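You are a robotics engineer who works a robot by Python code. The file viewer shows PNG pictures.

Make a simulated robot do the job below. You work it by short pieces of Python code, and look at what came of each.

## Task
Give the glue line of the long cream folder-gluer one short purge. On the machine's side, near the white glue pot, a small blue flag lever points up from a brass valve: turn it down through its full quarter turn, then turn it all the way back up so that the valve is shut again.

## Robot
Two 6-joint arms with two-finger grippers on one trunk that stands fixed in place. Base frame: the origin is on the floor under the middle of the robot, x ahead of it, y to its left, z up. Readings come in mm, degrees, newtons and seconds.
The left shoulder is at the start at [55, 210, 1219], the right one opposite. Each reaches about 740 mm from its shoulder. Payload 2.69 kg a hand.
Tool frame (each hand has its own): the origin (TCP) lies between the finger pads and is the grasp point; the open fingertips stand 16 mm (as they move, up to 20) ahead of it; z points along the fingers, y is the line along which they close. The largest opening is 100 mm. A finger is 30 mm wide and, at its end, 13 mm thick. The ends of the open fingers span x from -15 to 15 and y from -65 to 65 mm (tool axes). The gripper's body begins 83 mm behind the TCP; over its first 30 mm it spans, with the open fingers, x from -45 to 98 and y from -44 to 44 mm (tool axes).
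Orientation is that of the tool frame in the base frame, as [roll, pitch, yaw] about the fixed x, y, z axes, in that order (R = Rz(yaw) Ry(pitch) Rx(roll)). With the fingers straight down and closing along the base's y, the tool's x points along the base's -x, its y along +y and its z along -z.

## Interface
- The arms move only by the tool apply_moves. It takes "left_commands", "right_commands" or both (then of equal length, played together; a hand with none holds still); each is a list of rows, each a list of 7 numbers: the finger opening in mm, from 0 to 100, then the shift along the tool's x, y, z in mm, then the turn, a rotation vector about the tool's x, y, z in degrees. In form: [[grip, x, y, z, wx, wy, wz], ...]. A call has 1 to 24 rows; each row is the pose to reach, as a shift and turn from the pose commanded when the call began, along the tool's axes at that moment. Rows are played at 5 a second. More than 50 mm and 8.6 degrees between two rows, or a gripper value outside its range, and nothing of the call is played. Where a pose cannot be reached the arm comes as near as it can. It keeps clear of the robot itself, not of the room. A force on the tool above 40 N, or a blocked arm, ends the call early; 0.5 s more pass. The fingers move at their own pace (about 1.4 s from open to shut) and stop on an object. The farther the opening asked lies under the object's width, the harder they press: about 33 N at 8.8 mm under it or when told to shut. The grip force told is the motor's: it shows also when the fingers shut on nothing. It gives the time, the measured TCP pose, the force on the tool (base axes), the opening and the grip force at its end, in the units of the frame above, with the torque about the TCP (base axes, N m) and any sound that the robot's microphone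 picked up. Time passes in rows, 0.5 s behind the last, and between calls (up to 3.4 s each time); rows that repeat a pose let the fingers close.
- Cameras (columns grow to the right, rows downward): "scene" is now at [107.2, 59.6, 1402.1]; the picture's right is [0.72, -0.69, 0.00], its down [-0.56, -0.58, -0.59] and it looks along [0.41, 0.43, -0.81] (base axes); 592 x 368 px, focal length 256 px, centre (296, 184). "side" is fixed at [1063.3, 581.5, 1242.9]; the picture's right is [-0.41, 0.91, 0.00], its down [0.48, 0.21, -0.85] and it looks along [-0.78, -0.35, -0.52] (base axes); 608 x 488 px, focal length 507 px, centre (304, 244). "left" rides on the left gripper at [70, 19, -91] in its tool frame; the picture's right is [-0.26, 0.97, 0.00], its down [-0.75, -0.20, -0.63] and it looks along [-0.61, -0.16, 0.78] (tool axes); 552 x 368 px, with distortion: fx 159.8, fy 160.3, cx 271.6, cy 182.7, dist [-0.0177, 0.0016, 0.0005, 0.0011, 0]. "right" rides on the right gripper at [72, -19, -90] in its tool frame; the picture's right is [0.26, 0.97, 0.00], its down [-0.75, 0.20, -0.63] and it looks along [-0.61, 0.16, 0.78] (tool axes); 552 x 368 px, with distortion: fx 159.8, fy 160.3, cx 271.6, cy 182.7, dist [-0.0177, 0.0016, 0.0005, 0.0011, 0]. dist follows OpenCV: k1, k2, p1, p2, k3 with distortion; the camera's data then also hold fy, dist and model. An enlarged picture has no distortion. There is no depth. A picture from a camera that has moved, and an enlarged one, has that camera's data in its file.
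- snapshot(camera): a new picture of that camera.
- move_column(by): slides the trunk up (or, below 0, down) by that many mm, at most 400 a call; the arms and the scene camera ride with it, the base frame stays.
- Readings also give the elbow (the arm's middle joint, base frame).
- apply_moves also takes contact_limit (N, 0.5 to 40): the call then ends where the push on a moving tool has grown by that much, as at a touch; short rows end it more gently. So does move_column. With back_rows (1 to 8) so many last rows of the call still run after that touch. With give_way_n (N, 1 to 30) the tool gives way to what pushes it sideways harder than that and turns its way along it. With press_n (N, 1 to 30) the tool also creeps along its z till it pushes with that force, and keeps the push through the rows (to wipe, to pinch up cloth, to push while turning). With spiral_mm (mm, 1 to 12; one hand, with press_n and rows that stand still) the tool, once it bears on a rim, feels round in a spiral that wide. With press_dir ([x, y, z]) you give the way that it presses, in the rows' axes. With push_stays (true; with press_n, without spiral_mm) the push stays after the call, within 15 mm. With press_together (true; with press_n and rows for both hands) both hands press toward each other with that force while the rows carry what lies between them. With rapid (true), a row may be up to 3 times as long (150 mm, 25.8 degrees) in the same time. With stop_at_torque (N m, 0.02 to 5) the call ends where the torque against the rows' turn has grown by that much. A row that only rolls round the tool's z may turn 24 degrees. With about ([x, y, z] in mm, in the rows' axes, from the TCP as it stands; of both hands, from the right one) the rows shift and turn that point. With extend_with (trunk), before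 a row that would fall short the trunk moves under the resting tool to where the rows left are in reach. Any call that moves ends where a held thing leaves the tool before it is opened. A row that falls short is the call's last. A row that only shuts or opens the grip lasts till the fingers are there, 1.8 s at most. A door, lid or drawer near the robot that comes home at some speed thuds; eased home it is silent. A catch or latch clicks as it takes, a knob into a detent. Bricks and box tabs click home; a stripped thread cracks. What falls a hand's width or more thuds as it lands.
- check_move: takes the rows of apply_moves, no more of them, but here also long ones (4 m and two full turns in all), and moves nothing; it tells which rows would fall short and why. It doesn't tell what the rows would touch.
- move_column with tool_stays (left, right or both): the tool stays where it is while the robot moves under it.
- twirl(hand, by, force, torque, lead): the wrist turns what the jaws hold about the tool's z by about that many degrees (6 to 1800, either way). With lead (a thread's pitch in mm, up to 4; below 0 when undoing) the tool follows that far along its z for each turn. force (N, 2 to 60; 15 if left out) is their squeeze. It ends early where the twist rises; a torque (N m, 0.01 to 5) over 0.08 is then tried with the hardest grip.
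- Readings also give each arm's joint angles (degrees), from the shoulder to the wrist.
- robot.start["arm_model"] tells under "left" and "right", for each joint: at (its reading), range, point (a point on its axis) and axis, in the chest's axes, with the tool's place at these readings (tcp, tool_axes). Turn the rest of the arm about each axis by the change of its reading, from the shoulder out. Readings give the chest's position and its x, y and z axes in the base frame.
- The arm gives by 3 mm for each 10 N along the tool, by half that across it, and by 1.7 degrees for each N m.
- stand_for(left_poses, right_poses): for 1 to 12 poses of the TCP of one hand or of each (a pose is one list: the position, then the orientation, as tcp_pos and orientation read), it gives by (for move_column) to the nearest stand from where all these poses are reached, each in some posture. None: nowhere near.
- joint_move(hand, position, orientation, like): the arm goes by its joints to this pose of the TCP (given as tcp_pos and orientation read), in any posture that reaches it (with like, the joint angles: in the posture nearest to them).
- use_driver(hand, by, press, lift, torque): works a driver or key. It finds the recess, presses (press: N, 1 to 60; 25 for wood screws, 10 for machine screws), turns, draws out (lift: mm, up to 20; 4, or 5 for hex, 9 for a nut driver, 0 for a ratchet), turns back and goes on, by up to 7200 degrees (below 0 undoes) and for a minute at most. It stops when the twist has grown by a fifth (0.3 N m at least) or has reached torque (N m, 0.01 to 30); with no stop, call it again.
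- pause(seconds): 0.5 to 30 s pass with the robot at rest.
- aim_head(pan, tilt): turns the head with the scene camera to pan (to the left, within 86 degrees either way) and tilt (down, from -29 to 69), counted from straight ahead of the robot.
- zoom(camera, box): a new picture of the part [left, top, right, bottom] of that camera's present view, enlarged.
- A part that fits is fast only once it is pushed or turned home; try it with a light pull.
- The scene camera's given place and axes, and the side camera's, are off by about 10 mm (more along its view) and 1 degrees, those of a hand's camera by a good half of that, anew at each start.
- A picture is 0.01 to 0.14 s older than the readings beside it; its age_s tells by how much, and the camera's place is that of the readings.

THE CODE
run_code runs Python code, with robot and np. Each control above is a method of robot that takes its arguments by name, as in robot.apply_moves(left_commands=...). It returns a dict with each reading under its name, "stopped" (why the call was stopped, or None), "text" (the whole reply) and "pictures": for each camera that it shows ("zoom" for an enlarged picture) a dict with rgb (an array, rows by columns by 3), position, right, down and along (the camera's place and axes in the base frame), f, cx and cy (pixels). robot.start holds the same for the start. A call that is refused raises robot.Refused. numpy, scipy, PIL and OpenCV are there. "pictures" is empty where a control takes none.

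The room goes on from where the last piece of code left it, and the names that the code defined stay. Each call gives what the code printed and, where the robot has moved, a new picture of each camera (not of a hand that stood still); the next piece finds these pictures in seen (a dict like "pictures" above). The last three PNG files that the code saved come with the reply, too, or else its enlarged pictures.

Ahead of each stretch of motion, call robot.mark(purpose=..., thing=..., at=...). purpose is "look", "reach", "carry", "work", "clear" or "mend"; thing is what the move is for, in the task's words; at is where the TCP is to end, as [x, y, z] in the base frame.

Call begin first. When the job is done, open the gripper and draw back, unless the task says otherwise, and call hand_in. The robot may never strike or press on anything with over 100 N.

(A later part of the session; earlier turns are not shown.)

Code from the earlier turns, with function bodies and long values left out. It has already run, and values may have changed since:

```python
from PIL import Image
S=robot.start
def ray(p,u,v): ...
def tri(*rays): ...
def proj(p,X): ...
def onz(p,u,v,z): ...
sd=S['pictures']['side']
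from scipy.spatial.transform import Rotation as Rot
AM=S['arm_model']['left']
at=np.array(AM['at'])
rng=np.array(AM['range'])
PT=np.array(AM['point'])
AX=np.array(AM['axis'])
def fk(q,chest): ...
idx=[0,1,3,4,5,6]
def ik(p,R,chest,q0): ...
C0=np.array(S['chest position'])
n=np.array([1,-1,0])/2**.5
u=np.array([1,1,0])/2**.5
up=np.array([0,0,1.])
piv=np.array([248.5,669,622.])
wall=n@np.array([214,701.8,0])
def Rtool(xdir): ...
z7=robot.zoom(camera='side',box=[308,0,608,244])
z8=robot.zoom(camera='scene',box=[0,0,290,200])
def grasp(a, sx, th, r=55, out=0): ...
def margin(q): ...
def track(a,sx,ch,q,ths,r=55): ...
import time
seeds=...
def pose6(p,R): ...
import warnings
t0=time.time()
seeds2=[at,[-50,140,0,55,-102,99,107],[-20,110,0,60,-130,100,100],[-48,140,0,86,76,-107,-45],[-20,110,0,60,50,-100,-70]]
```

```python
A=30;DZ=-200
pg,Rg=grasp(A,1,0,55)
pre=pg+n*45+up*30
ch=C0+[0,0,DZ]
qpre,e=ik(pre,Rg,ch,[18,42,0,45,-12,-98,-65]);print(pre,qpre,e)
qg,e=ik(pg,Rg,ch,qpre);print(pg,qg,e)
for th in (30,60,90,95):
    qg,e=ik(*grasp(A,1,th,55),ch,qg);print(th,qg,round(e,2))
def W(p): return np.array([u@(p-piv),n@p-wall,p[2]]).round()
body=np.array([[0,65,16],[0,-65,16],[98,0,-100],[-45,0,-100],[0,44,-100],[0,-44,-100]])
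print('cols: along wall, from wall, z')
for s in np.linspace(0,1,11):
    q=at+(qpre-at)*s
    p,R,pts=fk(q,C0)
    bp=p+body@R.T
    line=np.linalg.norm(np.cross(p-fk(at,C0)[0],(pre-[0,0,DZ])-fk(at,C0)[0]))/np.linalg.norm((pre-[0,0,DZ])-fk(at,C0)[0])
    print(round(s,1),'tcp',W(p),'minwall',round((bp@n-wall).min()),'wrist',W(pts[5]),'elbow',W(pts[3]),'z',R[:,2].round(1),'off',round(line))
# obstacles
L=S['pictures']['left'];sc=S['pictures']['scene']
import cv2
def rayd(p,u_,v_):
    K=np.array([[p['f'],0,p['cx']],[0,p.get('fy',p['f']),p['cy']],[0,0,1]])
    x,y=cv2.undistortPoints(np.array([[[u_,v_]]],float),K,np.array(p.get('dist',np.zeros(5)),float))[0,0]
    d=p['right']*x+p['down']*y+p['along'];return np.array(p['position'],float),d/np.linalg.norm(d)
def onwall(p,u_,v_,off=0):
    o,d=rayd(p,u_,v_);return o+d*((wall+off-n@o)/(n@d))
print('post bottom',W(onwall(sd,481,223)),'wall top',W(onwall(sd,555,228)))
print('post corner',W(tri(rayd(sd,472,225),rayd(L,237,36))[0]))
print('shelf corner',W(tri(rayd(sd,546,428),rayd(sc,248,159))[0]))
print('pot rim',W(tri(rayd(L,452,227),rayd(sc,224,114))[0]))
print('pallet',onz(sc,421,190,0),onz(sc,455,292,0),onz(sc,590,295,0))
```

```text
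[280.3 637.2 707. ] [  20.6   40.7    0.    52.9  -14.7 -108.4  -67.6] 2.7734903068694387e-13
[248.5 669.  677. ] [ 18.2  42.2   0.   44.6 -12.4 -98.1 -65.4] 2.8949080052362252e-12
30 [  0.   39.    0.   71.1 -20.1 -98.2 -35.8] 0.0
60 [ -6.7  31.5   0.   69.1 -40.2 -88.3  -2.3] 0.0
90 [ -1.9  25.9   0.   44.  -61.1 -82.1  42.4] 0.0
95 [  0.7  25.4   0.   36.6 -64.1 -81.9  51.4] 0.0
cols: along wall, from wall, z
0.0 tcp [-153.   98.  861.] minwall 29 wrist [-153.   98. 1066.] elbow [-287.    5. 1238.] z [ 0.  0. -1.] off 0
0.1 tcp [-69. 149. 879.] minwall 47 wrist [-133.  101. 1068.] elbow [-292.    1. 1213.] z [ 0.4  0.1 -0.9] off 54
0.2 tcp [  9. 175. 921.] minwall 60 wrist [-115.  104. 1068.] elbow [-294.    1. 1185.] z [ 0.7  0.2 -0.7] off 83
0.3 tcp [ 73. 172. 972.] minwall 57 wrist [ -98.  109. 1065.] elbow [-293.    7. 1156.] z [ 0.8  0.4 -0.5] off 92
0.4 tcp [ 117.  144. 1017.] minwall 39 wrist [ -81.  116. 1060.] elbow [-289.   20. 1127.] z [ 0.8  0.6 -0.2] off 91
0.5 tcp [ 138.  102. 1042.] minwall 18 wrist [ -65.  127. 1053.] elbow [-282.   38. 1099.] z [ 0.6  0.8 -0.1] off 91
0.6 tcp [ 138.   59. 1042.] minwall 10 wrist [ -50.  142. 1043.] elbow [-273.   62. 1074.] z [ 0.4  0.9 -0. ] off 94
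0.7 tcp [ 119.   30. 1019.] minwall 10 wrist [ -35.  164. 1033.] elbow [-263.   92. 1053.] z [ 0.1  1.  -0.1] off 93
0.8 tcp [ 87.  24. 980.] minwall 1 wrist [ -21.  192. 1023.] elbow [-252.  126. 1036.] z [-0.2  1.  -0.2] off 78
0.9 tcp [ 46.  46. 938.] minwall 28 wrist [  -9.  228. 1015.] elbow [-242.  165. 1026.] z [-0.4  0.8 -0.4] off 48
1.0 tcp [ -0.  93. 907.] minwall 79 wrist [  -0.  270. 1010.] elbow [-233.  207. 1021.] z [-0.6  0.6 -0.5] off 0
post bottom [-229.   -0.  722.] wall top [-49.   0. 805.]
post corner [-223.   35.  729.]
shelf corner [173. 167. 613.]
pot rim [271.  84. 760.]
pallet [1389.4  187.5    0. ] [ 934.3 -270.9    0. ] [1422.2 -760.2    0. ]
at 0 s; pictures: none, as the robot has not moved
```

```python
A=22;DZ=-215;RR=52
ch=C0+[0,0,DZ]
pg,Rg=grasp(A,1,0,RR)
qg,e=ik(pg,Rg,ch,[18,42,0,45,-12,-98,-65]);print(pg,qg,e);q=qg
for th in (15,30,45,60,75,90,96):
    q,e=ik(*grasp(A,1,th,RR),ch,q);print(th,q,round(e,2),W(fk(q,ch)[2][3]),W(fk(q,ch)[2][4]))
body=np.array([[sx*15,sy*65,18] for sx in(1,-1) for sy in(1,-1)]+[[x_,y_,-90] for x_ in(98,-45) for y_ in(44,-44)])
def pathclear(qt):
    m=[]
    for s in np.linspace(0.15,1,18):
        p,R,pts=fk(at+(qt-at)*s,C0);m.append(((p+body@R.T)@n-wall).min())
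    return min(m)
res=[]
for out in (40,60,80,100):
  for du in (0,40,80):
    for a2 in (22,35,50):
      for yaw in (0,-15,-30):
        R2=Rot.from_euler('z',yaw,degrees=True).as_matrix()@grasp(a2,1,0)[1]
        p2=pg+n*out+u*du+up*40
        q,e=ik(p2,R2,ch,qg)
        if e<1 and margin(q)>6: res.append((round(pathclear(q)),out,du,a2,yaw,q.round()))
for r_ in sorted(res,key=lambda t:-t[0])[:45]: print(r_)
```

```text
[248.5 669.  674. ] [ 21.1  40.1   0.   37.4 -21.7 -97.4 -64.2] 3.667292549813596e-13
15 [  11.3   39.4    0.    54.1  -22.6 -101.   -50.7] 0.0 [-263.  177.  786.] [-196.  189.  744.]
30 [   5.    37.5    0.    62.3  -26.8 -100.4  -35.8] 0.0 [-288.  159.  773.] [-222.  176.  731.]
45 [  0.9  34.8   0.   64.7 -33.2 -97.7 -19.9] 0.0 [-310.  151.  762.] [-246.  169.  716.]
60 [ -1.   31.9   0.   62.1 -40.7 -94.2  -2.4] 0.0 [-325.  153.  753.] [-266.  168.  702.]
75 [ -0.5  29.2   0.   54.7 -48.4 -90.9  17.1] 0.0 [-332.  163.  747.] [-277.  172.  689.]
90 [  2.9  27.1   0.   41.7 -55.4 -88.3  39.2] 0.0 [-326.  182.  744.] [-279.  182.  679.]
96 [  5.5  26.5   0.   34.1 -57.9 -87.3  49.1] 0.0 [-319.  195.  745.] [-276.  189.  677.]
(55, 100, 0, 35, -30, array([   6.,   40.,    0.,   90.,  -16., -107.,  -85.]))
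(54, 80, 0, 35, -30, array([   3.,   43.,    0.,   91.,  -12., -106.,  -84.]))
(50, 80, 0, 50, -30, array([   1.,   54.,    0.,   98.,   16., -108.,  -76.]))
(50, 100, 40, 35, -30, array([  13.,   41.,    0.,   77.,  -15., -100.,  -86.]))
(47, 100, 40, 50, -30, array([  12.,   50.,    0.,   83.,    9., -104.,  -84.]))
(45, 80, 40, 35, -30, array([ 10.,  44.,   0.,  79., -12., -99., -85.]))
(45, 100, 0, 22, -30, array([   7.,   33.,    0.,   82.,  -35., -101.,  -85.]))
(44, 80, 0, 22, -30, array([   4.,   36.,    0.,   83.,  -32., -101.,  -84.]))
(41, 60, 0, 35, -30, array([   0.,   46.,    0.,   92.,   -8., -105.,  -82.]))
(40, 60, 0, 50, -30, array([  -3.,   58.,    0.,   98.,   20., -104.,  -74.]))
(40, 100, 0, 22, -15, array([  17.,   33.,    0.,   66.,  -33., -109.,  -78.]))
(40, 100, 40, 22, -30, array([ 14.,  35.,   0.,  69., -33., -95., -84.]))
(39, 80, 40, 22, -30, array([ 11.,  37.,   0.,  71., -30., -94., -83.]))
(39, 100, 80, 35, -30, array([ 22.,  41.,   0.,  62., -16., -92., -87.]))
(38, 60, 0, 22, -30, array([   2.,   38.,    0.,   84.,  -29., -100.,  -83.]))
(38, 80, 40, 50, -30, array([   9.,   53.,    0.,   84.,   13., -102.,  -83.]))
(37, 100, 40, 35, -15, array([  24.,   40.,    0.,   60.,  -16., -105.,  -79.]))
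(34, 100, 40, 50, -15, array([  21.,   47.,    0.,   70.,    6., -108.,  -77.]))
(33, 60, 40, 35, -30, array([  8.,  46.,   0.,  80.,  -9., -98., -84.]))
(33, 80, 0, 22, -15, array([  15.,   35.,    0.,   68.,  -30., -108.,  -78.]))
(33, 100, 80, 22, -30, array([ 22.,  37.,   0.,  53., -33., -87., -82.]))
(32, 60, 40, 22, -30, array([  9.,  40.,   0.,  72., -28., -93., -82.]))
(32, 80, 80, 35, -30, array([ 19.,  44.,   0.,  63., -13., -91., -87.]))
(32, 100, 80, 50, -30, array([ 22.,  49.,   0.,  66.,   6., -96., -90.]))
(31, 80, 80, 22, -30, array([ 20.,  39.,   0.,  55., -31., -86., -82.]))
(28, 40, 0, 50, -30, array([  -7.,   62.,    0.,   99.,   24., -101.,  -72.]))
(28, 60, 40, 50, -30, array([   6.,   56.,    0.,   84.,   16., -100.,  -82.]))
(28, 80, 40, 35, -15, array([  21.,   42.,    0.,   62.,  -14., -104.,  -79.]))
(28, 80, 40, 50, -15, array([  19.,   50.,    0.,   71.,    9., -107.,  -77.]))
(28, 100, 40, 22, -15, array([  26.,   35.,    0.,   49.,  -32., -100.,  -75.]))
(26, 40, 0, 35, -30, array([  -3.,   49.,    0.,   93.,   -5., -103.,  -80.]))
(23, 40, 0, 22, -30, array([ -1.,  41.,   0.,  85., -26., -98., -81.]))
(23, 60, 80, 22, -30, array([ 17.,  41.,   0.,  56., -29., -84., -82.]))
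(23, 60, 80, 35, -30, array([ 17.,  46.,   0.,  64., -10., -89., -87.]))
(23, 80, 80, 50, -30, array([ 19.,  51.,   0.,  67.,   9., -94., -90.]))
(22, 80, 40, 22, -15, array([ 23.,  37.,   0.,  51., -30., -99., -76.]))
(21, 60, 0, 22, -15, array([  12.,   38.,    0.,   69.,  -28., -107.,  -77.]))
(21, 60, 40, 50, -15, array([  16.,   52.,    0.,   71.,   12., -105.,  -77.]))
(19, 40, 40, 35, -30, array([  5.,  49.,   0.,  80.,  -6., -96., -83.]))
(18, 40, 40, 22, -30, array([  6.,  42.,   0.,  72., -25., -92., -81.]))
(17, 40, 40, 50, -30, array([  3.,  59.,   0.,  84.,  19., -97., -81.]))
(16, 60, 40, 35, -15, array([  19.,   44.,    0.,   63.,  -11., -103.,  -79.]))
(16, 100, 80, 50, -15, array([ 33.,  46.,   0.,  47.,   1., -96., -83.]))
(15, 100, 80, 35, -15, array([ 36.,  40.,   0.,  37., -19., -92., -78.]))
(14, 60, 80, 50, -30, array([ 17.,  53.,   0.,  67.,  11., -92., -90.]))
at 0 s; pictures: none, as the robot has not moved
```

```python
Z7=z7['pictures']['zoom'];Z8=z8['pictures']['zoom']
print('far post bottom corner',W(onwall(Z7,108,294,38)),'top',W(onwall(Z7,118,66,38)),'left edge',W(onwall(Z7,96,288,38)),'wallside',W(onwall(Z7,131,291,0)))
print('arch far',[W(onwall(Z7,180,0,o)) for o in (0,-50,-100,-150)])
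print('near post',W(onwall(Z7,298,437,38)),W(onwall(Z7,324,451,38)),W(onwall(Z7,352,446,0)))
print('near arch bit',[W(onwall(Z7,402,70,o)) for o in (20,0,-50,-100)])
print('dark post foot',W(onwall(Z7,515,461,0)),'top',W(onwall(Z7,603,90,0)))
print('dark post2 foot',W(onwall(Z7,247,300,0)),'top',W(onwall(Z7,283,27,0)))
print('thin cream',W(onwall(Z8,343,230,0)),W(onwall(Z8,287,97,0)))
print('post after pot',W(onwall(Z8,398,177,38)),W(onwall(Z8,368,58,38)))
za=robot.zoom(camera='side',box=[440,0,608,140])
zb=robot.snapshot(camera='left')
Image.fromarray(zb['pictures']['left']['rgb']).resize((1104,736),Image.LANCZOS).save('l.png')
Image.fromarray(za['pictures']['zoom']['rgb']).save('s.png')
```

```text
far post bottom corner [-738.   38.  717.] top [-747.   38. 1025.] left edge [-778.   38.  713.] wallside [-739.    0.  716.]
arch far [array([-668.,    0., 1108.]), array([-755.,  -50., 1098.]), array([-841., -100., 1089.]), array([-927., -150., 1079.])]
near post [-273.   38.  718.] [-229.   38.  723.] [-231.   -0.  721.]
near arch bit [array([-243.,   20., 1093.]), array([-266.,   -0., 1089.]), array([-322.,  -50., 1078.]), array([-379., -100., 1066.])]
dark post foot [-35.   0. 808.] top [ -55.   -0. 1106.]
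dark post2 foot [-452.   -0.  805.] top [-453.   -0. 1103.]
thin cream [126.   0. 831.] [ 134.    0. 1067.]
post after pot [364.  38. 777.] [ 385.   38. 1013.]
at 0 s; pictures: l.png, s.png
```

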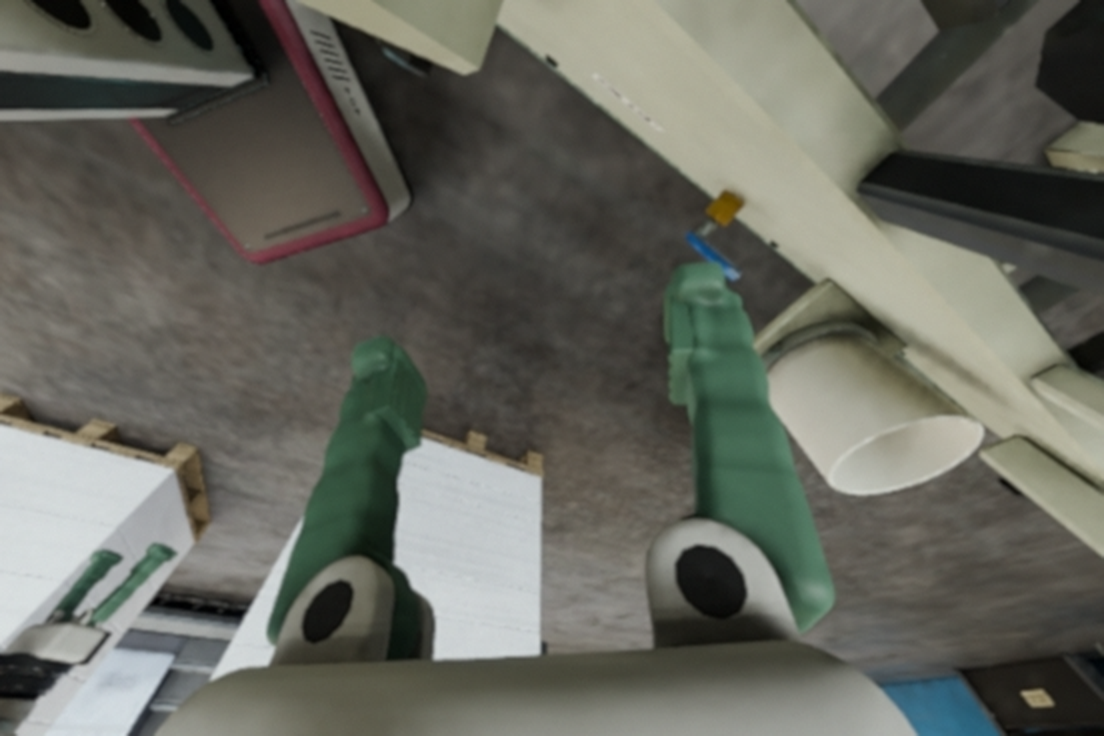

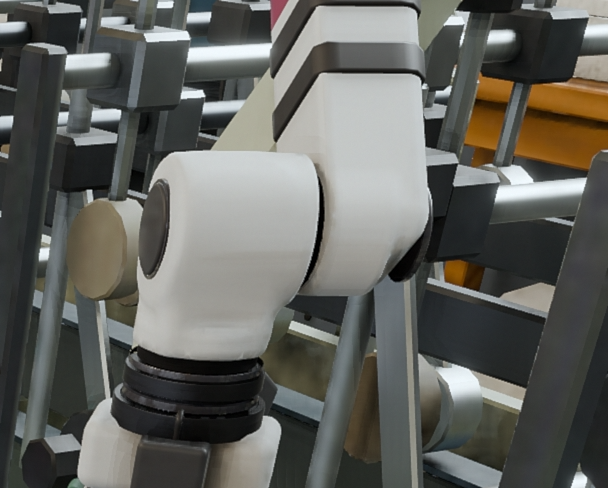

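```python
def fkall(q,chest):
    R=np.eye(3);t=np.zeros(3);pts=[];axs=[]
    for i in range(7):
        pts.append(R@PT[i]+t+chest);axs.append(R@AX[i])
        if i==2: continue
        Ri=Rot.from_rotvec(AX[i]/np.linalg.norm(AX[i])*np.radians(q[i]-at[i])).as_matrix()
        t=t+R@(PT[i]-Ri@PT[i]);R=R@Ri
    return R@np.array(AM['tcp'])+t+chest,R@np.array(AM['tool_axes']).T,np.array(pts),np.array(axs)
def spheres(q,chest):
    p,R,P,X=fkall(q,chest);o=[]
    for s in np.linspace(0,1,5): o.append((P[2]+(P[3]-P[2])*s,58,'upper'))
    o.append((P[4],52,'elb2'))
    b=P[5]+X[5]*65
    for s in np.linspace(0,1,5): o.append((P[4]+(b-P[4])*s,48,'fore'))
    o.append((P[5],52,'wrist'));o.append((P[6],48,'w2'));o.append((p-R[:,2]*110,52,'palm'))
    o.append((p+R@np.array([72,19,-100]),32,'cam'))
    for sy in(1,-1): o.append((p+R@np.array([0,sy*56,4]),17,'fing'));o.append((p+R@np.array([0,sy*50,-45]),17,'fing'))
    return o
def boxd(c,lo,hi): 
    d=np.maximum(np.array(lo)-c,c-np.array(hi));return np.linalg.norm(np.maximum(d,0))+min(d.max(),0)
def segd(c,a,b):
    a=np.array(a,float);b=np.array(b,float);t=np.clip((c-a)@(b-a)/((b-a)@(b-a)),0,1);return np.linalg.norm(c-a-t*(b-a))
def clear(q,chest):
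    best=(1e9,)
    for c,r,nm in spheres(q,chest):
        c=np.array([u@(c-piv),n@c-wall,c[2]])
        ds={'wall':boxd(c,[-2000,-900,0],[900,0,815]),'post':boxd(c,[-277,0,715],[-225,42,1035]),
            'arch':segd(c,[-251,18,1020],[-251,-150,1220])-28,'dark':boxd(c,[-70,-35,800],[-25,2,1110]),
            'dark2':boxd(c,[-480,-35,800],[-435,2,1110]),'thin':boxd(c,[110,-30,800],[150,2,1075]),
            'inner':boxd(c,[-2000,-900,800],[900,-50,1110]),'pot':segd(c,[271,84,600],[271,84,740])-75,'shelf':boxd(c,[170,0,560],[370,170,620])}
        k=min(ds,key=ds.get)
        if ds[k]-r<best[0]: best=(round(ds[k]-r),nm,k)
    return best
print('start',clear(at,C0))
# check the bulge model on the side picture
im=S['pictures']['side']['rgb'].copy()
for c,r,nm in spheres(at,C0):
    pp=proj(sd,c);cv2.circle(im,tuple(int(v) for v in pp),int(r*sd['f']/((c-sd['position'])@sd['along'])),(255,0,0),1)
Image.fromarray(im[0:244,380:608]).resize((684,732)).save('m.png')
def pc(q0,q1,chest,N=14): return min(clear(q0+(q1-q0)*s,chest) for s in np.linspace(0,1,N)[1:])
print('old',pc(at,np.array([6,40,0,90,-16,-107,-85.]),C0))
for q1 in (10,25,40,55):
  for q2 in (35,45,55,65):
    qt=np.array([q1,q2,0,70,-10,-95,-80.])
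    p,R,P=fk(qt,ch)
    print(q1,q2,pc(at,qt,C0),'low',clear(qt,ch),'tcp',W(p),'z',R[:,2].round(1))
q=qg
for th in (0,15,30,45,60,75,90,96):
    q,e=ik(*grasp(A,1,th,RR),ch,q)
    print(th,clear(q,ch))
```

```text
start (3, 'cam', 'post')
old (-31, 'elb2', 'arch')
10 35 (-47, 'elb2', 'post') low (85, 'upper', 'post') tcp [  2. 144. 619.] z [-0.3  0.7 -0.7]
10 45 (-28, 'elb2', 'post') low (48, 'fing', 'wall') tcp [ 42.  90. 694.] z [-0.3  0.8 -0.6]
10 55 (-8, 'upper', 'arch') low (4, 'fing', 'wall') tcp [ 70.  46. 779.] z [-0.3  0.8 -0.4]
10 65 (5, 'fing', 'thin') low (7, 'upper', 'post') tcp [ 86.  11. 872.] z [-0.3  0.9 -0.3]
25 35 (-21, 'elb2', 'post') low (124, 'fing', 'shelf') tcp [ 70. 245. 697.] z [-0.   0.7 -0.7]
25 45 (-9, 'upper', 'arch') low (83, 'fing', 'pot') tcp [101. 182. 768.] z [-0.1  0.8 -0.6]
25 55 (3, 'upper', 'arch') low (79, 'upper', 'post') tcp [119. 124. 848.] z [-0.1  0.9 -0.5]
25 65 (16, 'fore', 'dark') low (40, 'fing', 'thin') tcp [122.  74. 934.] z [-0.2  0.9 -0.3]
40 35 (-9, 'upper', 'arch') low (175, 'upper', 'post') tcp [114. 335. 801.] z [ 0.2  0.7 -0.7]
40 45 (0, 'upper', 'arch') low (153, 'upper', 'post') tcp [139. 262. 865.] z [ 0.1  0.8 -0.6]
40 55 (11, 'upper', 'arch') low (125, 'upper', 'post') tcp [148. 192. 936.] z [ 0.1  0.9 -0.5]
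40 65 (17, 'fore', 'dark') low (85, 'fing', 'thin') tcp [ 141.  127. 1012.] z [-0.   0.9 -0.4]
55 35 (-2, 'upper', 'arch') low (193, 'upper', 'post') tcp [132. 407. 925.] z [ 0.4  0.7 -0.6]
55 45 (7, 'upper', 'arch') low (176, 'upper', 'post') tcp [152. 325. 979.] z [ 0.3  0.8 -0.5]
55 55 (17, 'elb2', 'arch') low (156, 'upper', 'post') tcp [ 156.  244. 1038.] z [ 0.3  0.9 -0.5]
55 65 (19, 'fore', 'dark') low (125, 'upper', 'post') tcp [ 142.  166. 1099.] z [ 0.1  0.9 -0.4]
0 (27, 'fing', 'wall')
15 (27, 'fing', 'wall')
30 (27, 'fing', 'wall')
45 (27, 'fing', 'wall')
60 (27, 'fing', 'wall')
75 (27, 'fing', 'wall')
90 (27, 'fing', 'wall')
96 (27, 'fing', 'wall')
at 0 s; pictures: m.png
```

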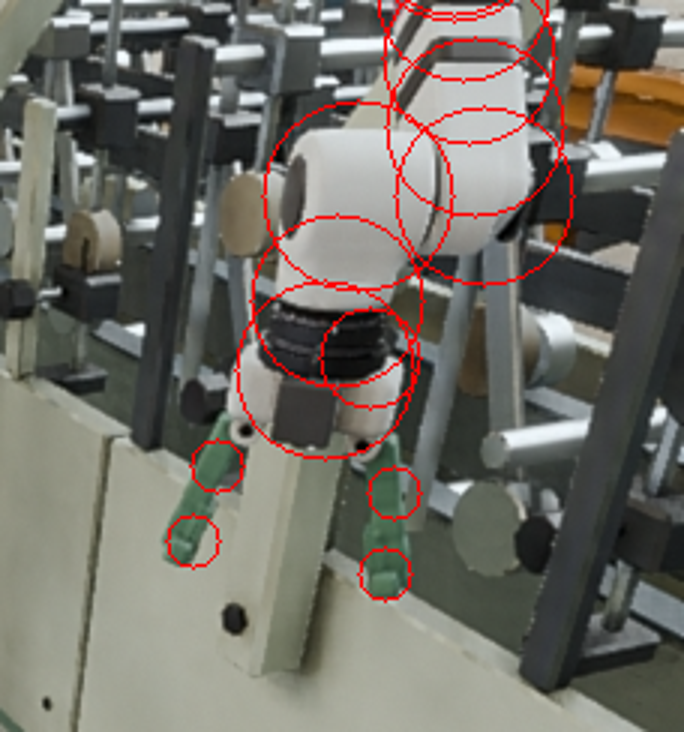

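```python
p0=np.array(S['left_tcp_pos']);R0=Rot.from_euler('xyz',S['left_orientation'],degrees=True).as_matrix()
t0=time.time()
tg={}
for nm,(out,du,a2,yaw,upz) in {'a':(40,0,22,0,40),'b':(60,0,25,-10,40),'c':(80,0,28,-20,40)}.items():
    R2=Rot.from_euler('z',yaw,degrees=True).as_matrix()@grasp(a2,1,0)[1]
    p2=pg+n*out+u*du+up*upz
    q,e=ik(p2,R2,ch,qg);tg[nm]=(q,p2,R2);print(nm,q,e,clear(q,ch))
res=[]
for du in (0,60,120):
  for dw in (100,160,220):
    for dz_ in (0,60,120):
        p1=p0+u*du+n*dw+up*dz_
        q=at;ok=True;m=(1e9,)
        for s in (.25,.5,.75,1):
            q,e=ik(p0+(p1-p0)*s,R0,C0,q)
            if e>1: ok=False;break
            m=min(m,clear(q,C0))
        if not ok: continue
        print(du,dw,dz_,q.round(),m,[pc(q,tg[k][0],C0,9) for k in tg])
print(time.time()-t0)
```

```text
a [  21.8   39.9    0.    49.6  -23.2 -109.2  -69.3] 6.591292169424763e-12 (67, 'fing', 'wall')
b [  15.3   38.8    0.    65.7  -23.3 -110.   -74.9] 1.6756854099633597e-13 (77, 'fing', 'wall')
c [  10.6   37.9    0.    77.9  -23.  -108.4  -80.4] 1.7416439878737674e-12 (78, 'upper', 'post')
60 100 0 [ -12.   73.    0.   83. -106.   77.  170.] (2, 'upper', 'arch') [(-1, 'upper', 'arch'), (-5, 'upper', 'arch'), (-10, 'upper', 'post')]
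60 160 120 [-48. 130.   0.  94. -45.  42. 166.] (28, 'cam', 'post') [(-17, 'fing', 'thin'), (0, 'upper', 'arch'), (-9, 'upper', 'post')]
120 100 0 [   2.   68.    0.   65. -111.   83.  157.] (6, 'upper', 'arch') [(19, 'upper', 'post'), (15, 'upper', 'post'), (12, 'upper', 'post')]
120 100 60 [   1.   77.    0.   70. -103.   87.  161.] (20, 'fore', 'dark') [(27, 'upper', 'post'), (20, 'upper', 'post'), (14, 'upper', 'post')]
120 100 120 [  0.  86.   0.  73. -94.  89. 163.] (20, 'fore', 'dark') [(34, 'upper', 'post'), (24, 'upper', 'post'), (16, 'upper', 'post')]
120 160 0 [  11.   61.    0.   67. -120.   89.  163.] (4, 'upper', 'arch') [(36, 'upper', 'post'), (33, 'upper', 'post'), (32, 'upper', 'post')]
120 160 60 [  12.   68.    0.   73. -113.   95.  168.] (21, 'upper', 'arch') [(43, 'upper', 'post'), (38, 'upper', 'post'), (34, 'upper', 'post')]
120 160 120 [  15.   75.    0.   76. -107.  100.  170.] (35, 'fore', 'dark') [(54, 'upper', 'post'), (45, 'upper', 'post'), (38, 'upper', 'post')]
120 220 0 [  19.   54.    0.   67. -129.   94.  167.] (1, 'upper', 'arch') [(65, 'fing', 'dark'), (69, 'upper', 'post'), (67, 'upper', 'arch')]
5.917329788208008
at 0 s; pictures: none, as the robot has not moved
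```

```python
t0=time.time()
def plen(q0,q1):
    P=np.array([fk(q0+(q1-q0)*s,C0)[0] for s in np.linspace(0,1,9)]);return np.linalg.norm(np.diff(P,axis=0),axis=1).sum()
res=[]
for q1 in (-10,5,20):
 for q2 in (72,80,88):
  for q4 in (80,95,110):
   for q5,q6 in ((-78,42),(-90,55),(-65,30)):
    qm=np.array([q1,q2,0,q4,q5,q6,125.])
    c1=min(clear(at+(qm-at)*s,C0) for s in (.25,.4,.55,.7,.85,1))
    if c1[0]<25: continue
    for k in ('a','b'):
        c2=pc(qm,tg[k][0],C0,9)
        res.append((min(c1[0],c2[0]),round(plen(at,qm)+plen(qm,tg[k][0])),k,qm,c1,c2,W(fk(qm,C0)[0])))
res.sort(key=lambda t:-t[0])
for r_ in res[:30]: print(*r_)
print(time.time()-t0)
```

```text
46 1373 a [ 20.  88.   0.  95. -78.  42. 125.] (46, 'upper', 'arch') (65, 'fing', 'dark') [ -24.  460. 1229.]
46 1321 b [ 20.  88.   0.  95. -78.  42. 125.] (46, 'upper', 'arch') (54, 'upper', 'post') [ -24.  460. 1229.]
46 1312 a [ 20.  88.   0.  95. -90.  55. 125.] (46, 'upper', 'arch') (65, 'fing', 'dark') [ -11.  429. 1175.]
46 1266 b [ 20.  88.   0.  95. -90.  55. 125.] (46, 'upper', 'arch') (54, 'upper', 'post') [ -11.  429. 1175.]
46 1433 a [ 20.  88.   0.  95. -65.  30. 125.] (46, 'upper', 'arch') (65, 'fing', 'dark') [ -30.  471. 1288.]
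46 1379 b [ 20.  88.   0.  95. -65.  30. 125.] (46, 'upper', 'arch') (54, 'upper', 'post') [ -30.  471. 1288.]
46 1481 a [ 20.  88.   0. 110. -78.  42. 125.] (46, 'upper', 'arch') (65, 'fing', 'dark') [-120.  493. 1219.]
46 1426 b [ 20.  88.   0. 110. -78.  42. 125.] (46, 'upper', 'arch') (54, 'upper', 'post') [-120.  493. 1219.]
46 1416 a [ 20.  88.   0. 110. -90.  55. 125.] (46, 'upper', 'arch') (65, 'fing', 'dark') [ -96.  464. 1167.]
46 1365 b [ 20.  88.   0. 110. -90.  55. 125.] (46, 'upper', 'arch') (54, 'upper', 'post') [ -96.  464. 1167.]
46 1540 a [ 20.  88.   0. 110. -65.  30. 125.] (46, 'upper', 'arch') (65, 'fing', 'dark') [-133.  505. 1276.]
46 1484 b [ 20.  88.   0. 110. -65.  30. 125.] (46, 'upper', 'arch') (54, 'upper', 'post') [-133.  505. 1276.]
42 1322 a [  5.  88.   0. 110. -78.  42. 125.] (42, 'elb2', 'arch') (42, 'upper', 'post') [-114.  455. 1119.]
42 1269 a [  5.  88.   0. 110. -90.  55. 125.] (42, 'elb2', 'arch') (42, 'upper', 'post') [-101.  417. 1070.]
42 1368 a [  5.  88.   0. 110. -65.  30. 125.] (42, 'elb2', 'arch') (42, 'upper', 'post') [-116.  478. 1175.]
40 1203 a [  5.  88.   0.  95. -78.  42. 125.] (40, 'elb2', 'arch') (42, 'upper', 'post') [ -20.  416. 1119.]
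40 1157 a [  5.  88.   0.  95. -90.  55. 125.] (40, 'elb2', 'arch') (42, 'upper', 'post') [ -18.  376. 1070.]
40 1248 a [  5.  88.   0.  95. -65.  30. 125.] (40, 'elb2', 'arch') (42, 'upper', 'post') [ -14.  438. 1174.]
36 1352 a [ 20.  80.   0.  95. -78.  42. 125.] (36, 'upper', 'arch') (65, 'fing', 'dark') [ -34.  479. 1205.]
36 1301 b [ 20.  80.   0.  95. -78.  42. 125.] (36, 'upper', 'arch') (55, 'upper', 'post') [ -34.  479. 1205.]
36 1298 a [ 20.  80.   0.  95. -90.  55. 125.] (36, 'upper', 'arch') (65, 'fing', 'dark') [ -25.  453. 1147.]
36 1253 b [ 20.  80.   0.  95. -90.  55. 125.] (36, 'upper', 'arch') (55, 'upper', 'post') [ -25.  453. 1147.]
36 1401 a [ 20.  80.   0.  95. -65.  30. 125.] (36, 'upper', 'arch') (65, 'fing', 'dark') [ -34.  485. 1264.]
36 1349 b [ 20.  80.   0.  95. -65.  30. 125.] (36, 'upper', 'arch') (55, 'upper', 'post') [ -34.  485. 1264.]
36 1469 a [ 20.  80.   0. 110. -78.  42. 125.] (36, 'upper', 'arch') (65, 'fing', 'dark') [-132.  507. 1207.]
36 1415 b [ 20.  80.   0. 110. -78.  42. 125.] (36, 'upper', 'arch') (55, 'upper', 'post') [-132.  507. 1207.]
36 1409 a [ 20.  80.   0. 110. -90.  55. 125.] (36, 'upper', 'arch') (65, 'fing', 'dark') [-112.  484. 1151.]
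36 1360 b [ 20.  80.   0. 110. -90.  55. 125.] (36, 'upper', 'arch') (55, 'upper', 'post') [-112.  484. 1151.]
36 1520 a [ 20.  80.   0. 110. -65.  30. 125.] (36, 'upper', 'arch') (65, 'fing', 'dark') [-139.  514. 1266.]
36 1465 b [ 20.  80.   0. 110. -65.  30. 125.] (36, 'upper', 'arch') (55, 'upper', 'post') [-139.  514. 1266.]
8.743940114974976
at 0 s; pictures: none, as the robot has not moved
```

```python
t0=time.time()
rs=np.random.RandomState(1)
def cost(qm,k):
    if margin(qm)<8 or qm[5]<20: return 1e9,None,None
    c1=min(clear(at+(qm-at)*s,C0) for s in (.25,.4,.55,.7,.85,1))
    c2=pc(qm,tg[k][0],C0,10)
    L_=plen(at,qm)+plen(qm,tg[k][0])
    return L_+40*max(0,34-c1[0])+40*max(0,42-c2[0]),c1,c2
for k in ('a','b'):
    best=np.array([10,82,0,82,-100,80,140.]);bc=cost(best,k)
    for it in range(220):
        c=best+rs.randn(7)*np.array([4,3,0,5,10,10,10])*rs.choice([.4,1]);cc=cost(c,k)
        if cc[0]<bc[0]: best,bc=c,cc
    print(k,best,bc,W(fk(best,C0)[0]),plen(at,best),time.time()-t0)
    for s in np.linspace(0,1,6): print('   1',W(fk(at+(best-at)*s,C0)[0]),clear(at+(best-at)*s,C0))
    for s in np.linspace(0,1,9): print('   2',W(fk(best+(tg[k][0]-best)*s,C0)[0]),clear(best+(tg[k][0]-best)*s,C0))
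```

```text
a [   6.7   84.     0.    85.3 -101.3   74.1  155.3] (np.float64(1060.107045567189), (34, 'fore', 'dark'), (43, 'upper', 'post')) [   5.  292. 1014.] 297.8738560755214 20.29137110710144
   1 [-153.   98.  861.] (3, 'cam', 'post')
   1 [-116.  141.  877.] (29, 'fore', 'dark')
   1 [-81. 181. 901.] (39, 'upper', 'arch')
   1 [-48. 221. 932.] (42, 'upper', 'arch')
   1 [-20. 258. 969.] (51, 'upper', 'arch')
   1 [   5.  292. 1014.] (68, 'upper', 'arch')
   2 [   5.  292. 1014.] (68, 'upper', 'arch')
   2 [  44.  365. 1050.] (59, 'upper', 'arch')
   2 [  92.  392. 1110.] (52, 'upper', 'arch')
   2 [ 142.  365. 1161.] (45, 'upper', 'post')
   2 [ 181.  295. 1177.] (43, 'upper', 'post')
   2 [ 192.  207. 1146.] (51, 'upper', 'post')
   2 [ 164.  130. 1077.] (68, 'upper', 'post')
   2 [ 96.  87. 994.] (71, 'fing', 'thin')
   2 [ -0.  88. 929.] (65, 'fing', 'dark')
b [  12.3   83.6    0.    82.9 -102.6   75.2  132.6] (np.float64(1067.2604478378707), (34, 'fore', 'dark'), (42, 'upper', 'post')) [  24.  305. 1042.] 334.2289581996583 42.07122611999512
   1 [-153.   98.  861.] (3, 'cam', 'post')
   1 [-109.  144.  880.] (30, 'fore', 'dark')
   1 [-69. 188. 908.] (40, 'upper', 'arch')
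   1 [-32. 230. 944.] (45, 'upper', 'arch')
   1 [ -1. 269. 989.] (58, 'upper', 'arch')
   1 [  24.  305. 1042.] (79, 'upper', 'arch')
   2 [  24.  305. 1042.] (79, 'upper', 'arch')
   2 [  49.  381. 1074.] (68, 'upper', 'arch')
   2 [  81.  415. 1129.] (59, 'upper', 'arch')
   2 [ 119.  396. 1179.] (47, 'upper', 'post')
   2 [ 154.  334. 1195.] (41, 'upper', 'post')
   2 [ 171.  250. 1164.] (45, 'upper', 'post')
   2 [ 152.  172. 1092.] (56, 'upper', 'arch')
   2 [  93.  121. 1004.] (71, 'upper', 'arch')
   2 [ -0. 108. 929.] (75, 'fing', 'dark')
at 0 s; pictures: none, as the robot has not moved
```

```python
def cur(o): return np.array(o['left_tcp_pos']),Rot.from_euler('xyz',o['left_orientation'],degrees=True).as_matrix()
def rowto(pc_,Rc,p,R,g): return [float(g)]+list(map(float,np.r_[Rc.T@(p-pc_),Rot.from_matrix(Rc.T@R).as_rotvec(degrees=True)]))
def steps(rows):
    r=np.array(rows);d=np.diff(np.vstack([np.zeros(3),r[:,1:4]]),axis=0)
    Rs=[Rot.identity()]+[Rot.from_rotvec(x,degrees=True) for x in r[:,4:]]
    return np.linalg.norm(d,axis=1).max(),max(np.degrees((a.inv()*b).magnitude()) for a,b in zip(Rs,Rs[1:]))
qm=np.array([9,84,0,84,-101,75,145.])
R2=Rot.from_euler('z',-14,degrees=True).as_matrix()@grasp(25,1,0)[1]
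p2=pg+n*55+u*12+up*40
qt,e=ik(p2,R2,ch,qg);print(qt,e,pc(at,qm,C0,8),pc(qm,qt,C0,16),clear(qt,ch))
ss=[.06,.16,.28,.4,.52,.64,.76,.87,.95,1]
rows=[rowto(p0,R0,*fk(at+(qm-at)*s,C0)[:2],70) for s in ss]
print(steps(rows))
c=robot.check_move(left_commands=rows);print(c['text'])
```

```text
[  14.2   39.7    0.    66.3  -23.2 -106.   -76.7] 2.3678435889673195e-13 (23, 'fore', 'dark') (34, 'upper', 'post') (69, 'fing', 'wall')
(np.float64(37.742420117122165), np.float64(5.173901580021217))
every row is in reach
at 0 s; pictures: scene, side
```

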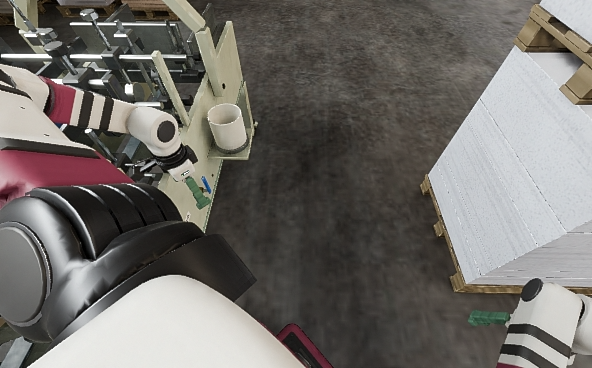

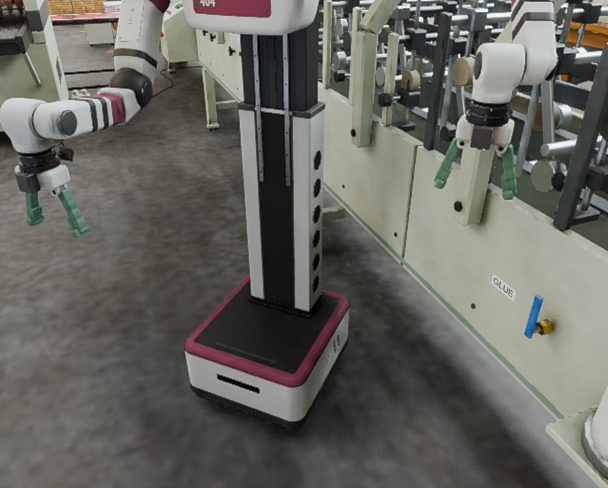

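```python
qm=np.array([13,83,0,84,-102,77,145.])
print(pc(at,qm,C0,8),pc(qm,qt,C0,16))
rows=[rowto(p0,R0,*fk(at+(qm-at)*s,C0)[:2],g) for s,g in zip(ss,np.linspace(96,60,10))]
print(steps(rows),robot.check_move(left_commands=rows)['text'])
robot.mark(purpose='reach',thing='blue flag lever',at=[float(v) for v in fk(qm,C0)[0]])
o=robot.apply_moves(left_commands=rows);print(o['text'])
```

```text
(24, 'fore', 'dark') (41, 'upper', 'post')
(np.float64(40.42655189247493), np.float64(5.401703168311114)) every row is in reach
t: 2.5
left_tcp_pos: [446.4, 492.2, 1041.3]
left_orientation: [161.9, 17.5, 144.4]
left_ft_force: [0.3, -0.2, 0.9]
left_wrist_torque: [-0.01, 0.03, 0.03]
left_grip_width: 60.0
left_finger_force: 0.0
left_joint angles: [13.3, 82.9, 0.0, 83.9, -102.1, 77.3, 145.0]
left_elbow: [128.4, 494.5, 1186.1]
right_tcp_pos: [467.4, -212.4, 764.4]
right_orientation: [180.0, -0.1, -180.0]
right_ft_force: [-0.1, -0.3, -0.7]
right_wrist_torque: [-0.01, -0.03, 0.01]
right_grip_width: 100.0
right_finger_force: 0.1
right_joint angles: [26.4, -1.9, 0.0, 72.8, -0.1, -97.9, 8.4]
right_elbow: [223.9, -187.6, 966.0]
left joints allow a turn about the tool's z of: [310.0, -20.0]
trunk travel left (down, up): [-770.0, 170.0]
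chest position: [0.8, 0.2, 1212.9]
chest axes: [[1.0, 0.0, -0.0003], [0.0, 1.0, 0.0], [0.0003, 0.0, 1.0]]
head pan, tilt: [46.1, 53.7]
at 2 s; pictures: scene, left, side
```

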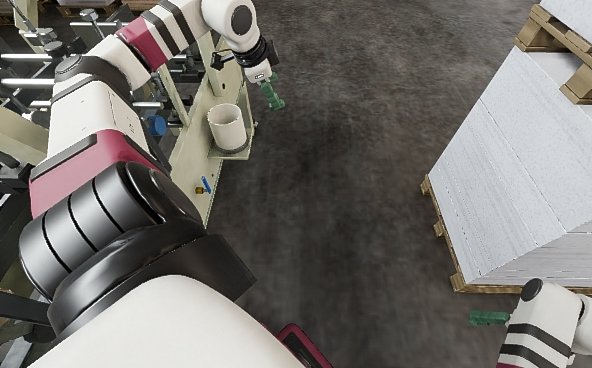

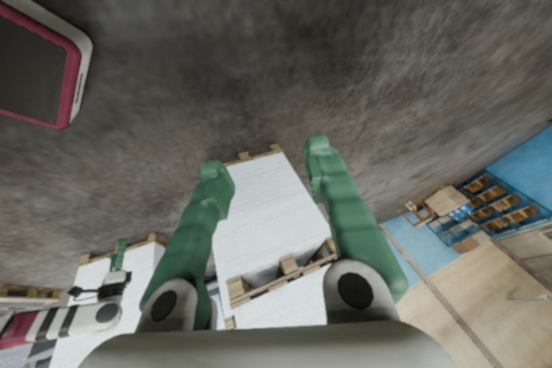

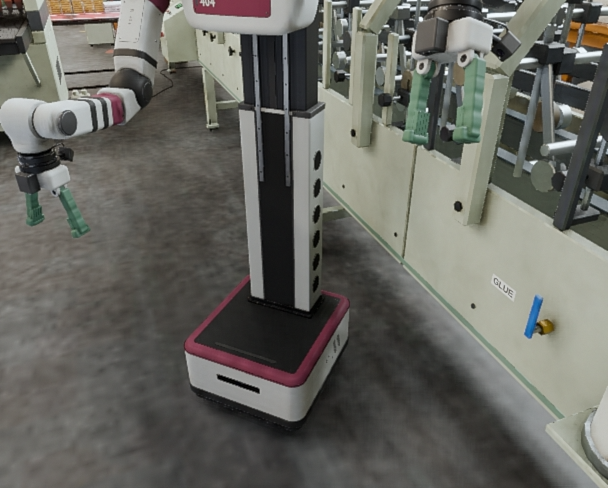

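```python
qn=np.array(o['left_joint angles'])
a_=fk(qn,C0)[0];b_=fk(qt,C0)[0]
for s in np.linspace(0,1,11):
    p=fk(qn+(qt-qn)*s,C0)[0];print(W(p),round(segd(p,a_,b_)),clear(qn+(qt-qn)*s,C0))
zz=robot.zoom(camera='scene',box=[180,165,230,205])
```

```text
[  15.  313. 1042.] 0 (79, 'upper', 'arch')
[  34.  376. 1064.] 69 (71, 'upper', 'arch')
[  57.  414. 1104.] 126 (63, 'upper', 'arch')
[  86.  422. 1148.] 168 (55, 'upper', 'post')
[ 119.  397. 1182.] 194 (45, 'upper', 'post')
[ 149.  346. 1192.] 204 (41, 'upper', 'post')
[ 169.  280. 1173.] 205 (43, 'upper', 'post')
[ 167.  212. 1126.] 196 (49, 'upper', 'post')
[ 140.  154. 1060.] 156 (58, 'upper', 'arch')
[ 86. 117. 989.] 87 (69, 'upper', 'arch')
[ 12. 103. 929.] 0 (67, 'fing', 'dark')
at 2 s; pictures: 060_zoom.png
```

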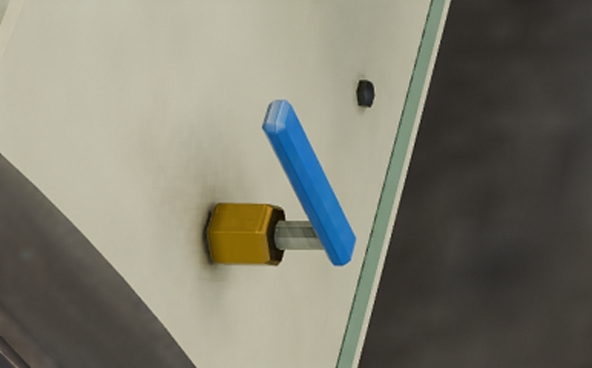

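```python
for out,du,yaw,a2,uz in ((55,30,-20,25,40),(55,40,-25,25,40),(60,50,-25,25,40),(55,40,-20,25,55),(60,60,-25,28,50),(50,45,-25,22,40)):
    R2=Rot.from_euler('z',yaw,degrees=True).as_matrix()@grasp(a2,1,0)[1]
    p2=pg+n*out+u*du+up*uz
    q_,e=ik(p2,R2,ch,qt);b_=fk(q_,C0)[0]
    print(out,du,yaw,a2,q_,round(e,2),round(max(segd(fk(qn+(q_-qn)*s,C0)[0],a_,b_) for s in np.linspace(0,1,21))),pc(qn,q_,C0,16),clear(q_,ch))
```

```text
55 30 -20 25 [  13.4   40.4    0.    66.5  -23.5 -100.2  -79.3] 0.0 201 (39, 'upper', 'post') (63, 'fing', 'wall')
55 40 -25 25 [ 11.6  41.1   0.   68.5 -23.4 -96.2 -81.2] 0.0 194 (36, 'upper', 'post') (59, 'fing', 'wall')
60 50 -25 25 [ 14.3  40.7   0.   64.4 -24.2 -94.4 -81.4] 0.0 201 (41, 'upper', 'post') (64, 'fing', 'wall')
55 40 -20 25 [  15.3   42.     0.    65.6  -22.7 -100.4  -80.9] 0.0 212 (43, 'upper', 'post') (63, 'fing', 'wall')
60 60 -25 28 [ 16.1  43.    0.   64.4 -19.6 -94.9 -83.3] 0.0 214 (45, 'upper', 'post') (64, 'fing', 'wall')
50 45 -25 22 [ 12.3  40.5   0.   64.6 -26.9 -93.7 -80.2] 0.0 193 (38, 'upper', 'post') (54, 'fing', 'wall')
at 2 s; pictures: none, as the robot has not moved
```

```python
res=[]
for out in (55,70,85):
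 for du in (20,35,50):
  for yaw in (-15,-25):
   for a2 in (18,25):
    for uz in (0,20):
     R2=Rot.from_euler('z',yaw,degrees=True).as_matrix()@grasp(a2,1,0)[1]
     p2=pg+n*out+u*du+up*uz
     q_,e=ik(p2,R2,ch,qt)
     if e>1 or margin(q_)<8: continue
     b_=fk(q_,C0)[0]
     dv=round(max(segd(fk(qn+(q_-qn)*s,C0)[0],a_,b_) for s in np.linspace(0,1,15)))
     if dv<190: res.append((pc(qn,q_,C0,12),dv,(out,du,yaw,a2,uz),q_,clear(q_,ch)))
res.sort(key=lambda t:-t[0][0])
for r_ in res[:20]: print(*r_)
```

```text
(50, 'upper', 'post') 189 (85, 50, -25, 18, 0) [ 20.2  32.5   0.   45.6 -38.9 -86.4 -71.9] (69, 'fing', 'shelf')
(47, 'upper', 'post') 189 (70, 50, -25, 18, 0) [ 18.4  33.9   0.   46.8 -37.5 -85.5 -72. ] (69, 'fing', 'shelf')
(45, 'upper', 'post') 188 (55, 50, -25, 18, 0) [ 16.7  35.3   0.   47.6 -36.2 -84.6 -72. ] (58, 'fing', 'wall')
(44, 'upper', 'post') 178 (85, 35, -25, 18, 0) [ 16.6  31.9   0.   52.5 -38.7 -89.8 -73.2] (81, 'fing', 'shelf')
(43, 'upper', 'post') 189 (55, 50, -25, 18, 20) [ 15.4  36.9   0.   53.7 -34.4 -88.2 -75.4] (58, 'fing', 'wall')
(43, 'upper', 'post') 181 (85, 35, -25, 18, 20) [ 15.6  33.3   0.   58.1 -37.4 -93.1 -76.6] (88, 'fing', 'wall')
(43, 'upper', 'post') 183 (85, 35, -25, 25, 0) [ 15.3  34.1   0.   59.5 -29.9 -92.1 -77.1] (81, 'fing', 'shelf')
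(42, 'upper', 'post') 178 (70, 35, -25, 18, 0) [ 14.8  33.3   0.   53.6 -37.3 -88.9 -73.1] (73, 'fing', 'wall')
(42, 'upper', 'post') 189 (85, 35, -25, 25, 20) [ 14.7  35.8   0.   64.3 -28.6 -95.6 -79.7] (89, 'fing', 'wall')
(40, 'upper', 'post') 179 (70, 35, -25, 18, 20) [ 13.8  34.9   0.   59.2 -35.8 -92.3 -76.4] (73, 'fing', 'wall')
(40, 'upper', 'post') 181 (70, 35, -25, 25, 0) [ 13.5  35.7   0.   60.4 -28.3 -91.3 -77. ] (74, 'fing', 'wall')
(40, 'upper', 'post') 170 (85, 20, -25, 18, 0) [ 13.4  31.1   0.   58.5 -38.9 -92.7 -74.2] (88, 'fing', 'wall')
(39, 'upper', 'post') 178 (55, 35, -25, 18, 0) [ 13.1  34.8   0.   54.4 -35.8 -88.  -73. ] (58, 'fing', 'wall')
(39, 'upper', 'post') 186 (70, 35, -25, 25, 20) [ 12.8  37.4   0.   65.3 -26.8 -94.8 -79.5] (74, 'fing', 'wall')
(38, 'upper', 'post') 179 (55, 35, -25, 18, 20) [ 12.   36.4   0.   60.  -34.2 -91.4 -76.1] (58, 'fing', 'wall')
(38, 'upper', 'post') 175 (85, 20, -25, 18, 20) [ 12.7  32.7   0.   63.7 -37.7 -95.9 -77.4] (88, 'fing', 'wall')
(38, 'upper', 'post') 176 (85, 20, -25, 25, 0) [ 12.3  33.5   0.   65.1 -30.1 -95.  -77.5] (89, 'fing', 'wall')
(37, 'upper', 'post') 181 (55, 35, -25, 25, 0) [ 11.7  37.2   0.   61.1 -26.7 -90.4 -76.7] (59, 'fing', 'wall')
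(37, 'upper', 'post') 167 (70, 20, -25, 18, 0) [ 11.6  32.6   0.   59.5 -37.3 -91.9 -74. ] (73, 'fing', 'wall')
(37, 'upper', 'post') 183 (85, 20, -25, 25, 20) [ 11.8  35.2   0.   69.7 -28.8 -98.4 -80.1] (89, 'fing', 'wall')
at 2 s; pictures: none, as the robot has not moved
```

```python
R2=Rot.from_euler('z',-25,degrees=True).as_matrix()@grasp(18,1,0)[1]
p2=pg+n*70+u*35
qt,e=ik(p2,R2,ch,qt)
P6=pose6(p2-np.array([0,0,DZ]),R2);print(P6,qt)
robot.mark(purpose='reach',thing='blue flag lever',at=P6[:3])
o=robot.joint_move(hand='left',position=P6[:3],orientation=P6[3:],like=[float(v) for v in qt]);print(o['text'])
```

```text
[322.74621202458746, 644.2512626584709, 889.0, 180.0, -72.0, 110.00000000000003] [ 14.8  33.3   0.   53.6 -37.3 -88.9 -73.1]
t: 5.4
left_tcp_pos: [498.7, 576.8, 1072.0]
left_orientation: [78.8, -42.1, 123.1]
left_ft_force: [-0.3, -0.2, 0.0]
left_wrist_torque: [-0.02, 0.01, -0.01]
left_grip_width: 60.0
left_finger_force: 0.1
left_joint angles: [-4.4, 59.7, 0.0, 77.3, -83.2, -22.8, 12.1]
left_elbow: [82.8, 460.7, 1065.1]
right_tcp_pos: [468.7, -211.3, 764.2]
right_orientation: [180.0, -0.2, -180.0]
right_ft_force: [0.2, -0.9, -0.8]
right_wrist_torque: [-0.01, 0.0, 0.0]
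right_grip_width: 100.0
right_finger_force: 0.2
right_joint angles: [26.4, -1.9, 0.0, 72.8, -0.1, -98.0, 8.3]
right_elbow: [223.9, -187.6, 966.0]
the left forearm leant on something, up to 21 N
trunk travel left (down, up): [-770.0, 170.0]
chest position: [1.0, -0.5, 1211.7]
chest axes: [[1.0, -0.0006, -0.0011], [0.0006, 1.0, 0.0006], [0.0011, -0.0006, 1.0]]
head pan, tilt: [46.1, 53.7]
stops so far: 1
stopped (left hand): the arm was blocked; the commanded pose is now the measured one
at 5 s; pictures: scene, left, side
```

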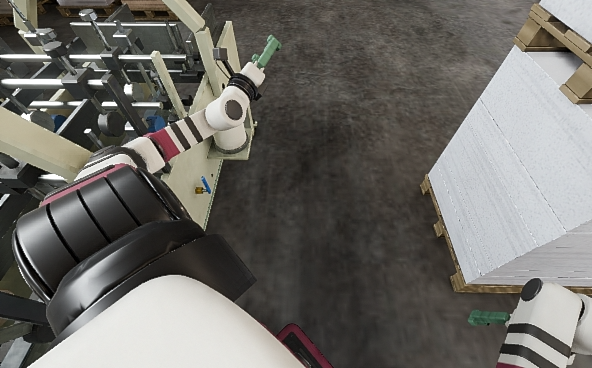

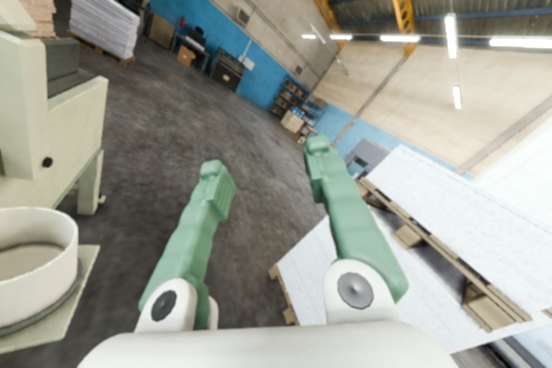

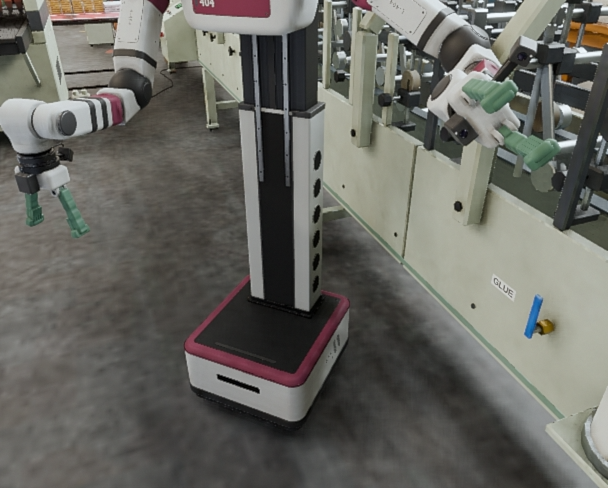

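```python
qn=np.array(o['left_joint angles']);Cn=np.array(o['chest position'])
print(clear(qn,Cn),fk(qn,Cn)[0],[W(x) for x in fk(qn,Cn)[2]])
za=robot.zoom(camera='side',box=[400,0,580,150])
zb=robot.zoom(camera='scene',box=[30,100,210,230])
for s in (0,.1,.2,.3,.5,.7,.85,1):
    q=qn+(qt-qn)*s;print(s,clear(q,C0),W(fk(q,C0)[0]),W(fk(q,C0)[2][3]))
for d in (3,6,10,15,20):
    q=qn+np.array([d,0,0,0,0,0,0]);print(d,clear(q,C0),W(fk(q,C0)[2][3]),W(fk(q,C0)[2][4]))
```

```text
(-12, 'upper', 'post') [ 497.9  577.  1071.2] [array([-494.,  291., 1212.]), array([-450.,  244., 1212.]), array([-401.,  188., 1168.]), array([-266.,   76., 1065.]), array([-193.,   95., 1039.]), array([ -80.,  222., 1042.]), array([ -29.,  240., 1050.])]
0 (-12, 'upper', 'post') [ 112.  288. 1072.] [-266.   76. 1067.]
0.1 (-9, 'upper', 'post') [ 123.  265. 1077.] [-266.   86. 1056.]
0.2 (-2, 'upper', 'post') [ 131.  239. 1076.] [-266.   97. 1045.]
0.3 (7, 'upper', 'arch') [ 135.  212. 1067.] [-265.  109. 1036.]
0.5 (31, 'upper', 'arch') [ 130.  163. 1032.] [-265.  135. 1018.]
0.7 (60, 'upper', 'arch') [106. 128. 979.] [-266.  163. 1004.]
0.85 (82, 'fing', 'dark') [ 75. 116. 933.] [-267.  185.  995.]
1 (72, 'fing', 'dark') [ 35. 118. 889.] [-268.  209.  989.]
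3 (-5, 'upper', 'post') [-258.   84. 1067.] [-184.  105. 1044.]
6 (3, 'upper', 'post') [-249.   93. 1069.] [-175.  115. 1049.]
10 (15, 'upper', 'post') [-239.  105. 1072.] [-164.  130. 1056.]
15 (30, 'upper', 'post') [-226.  120. 1077.] [-151.  147. 1067.]
20 (47, 'upper', 'post') [-214.  135. 1083.] [-139.  165. 1080.]
at 5 s; pictures: 063_zoom.png, 064_zoom.png
```

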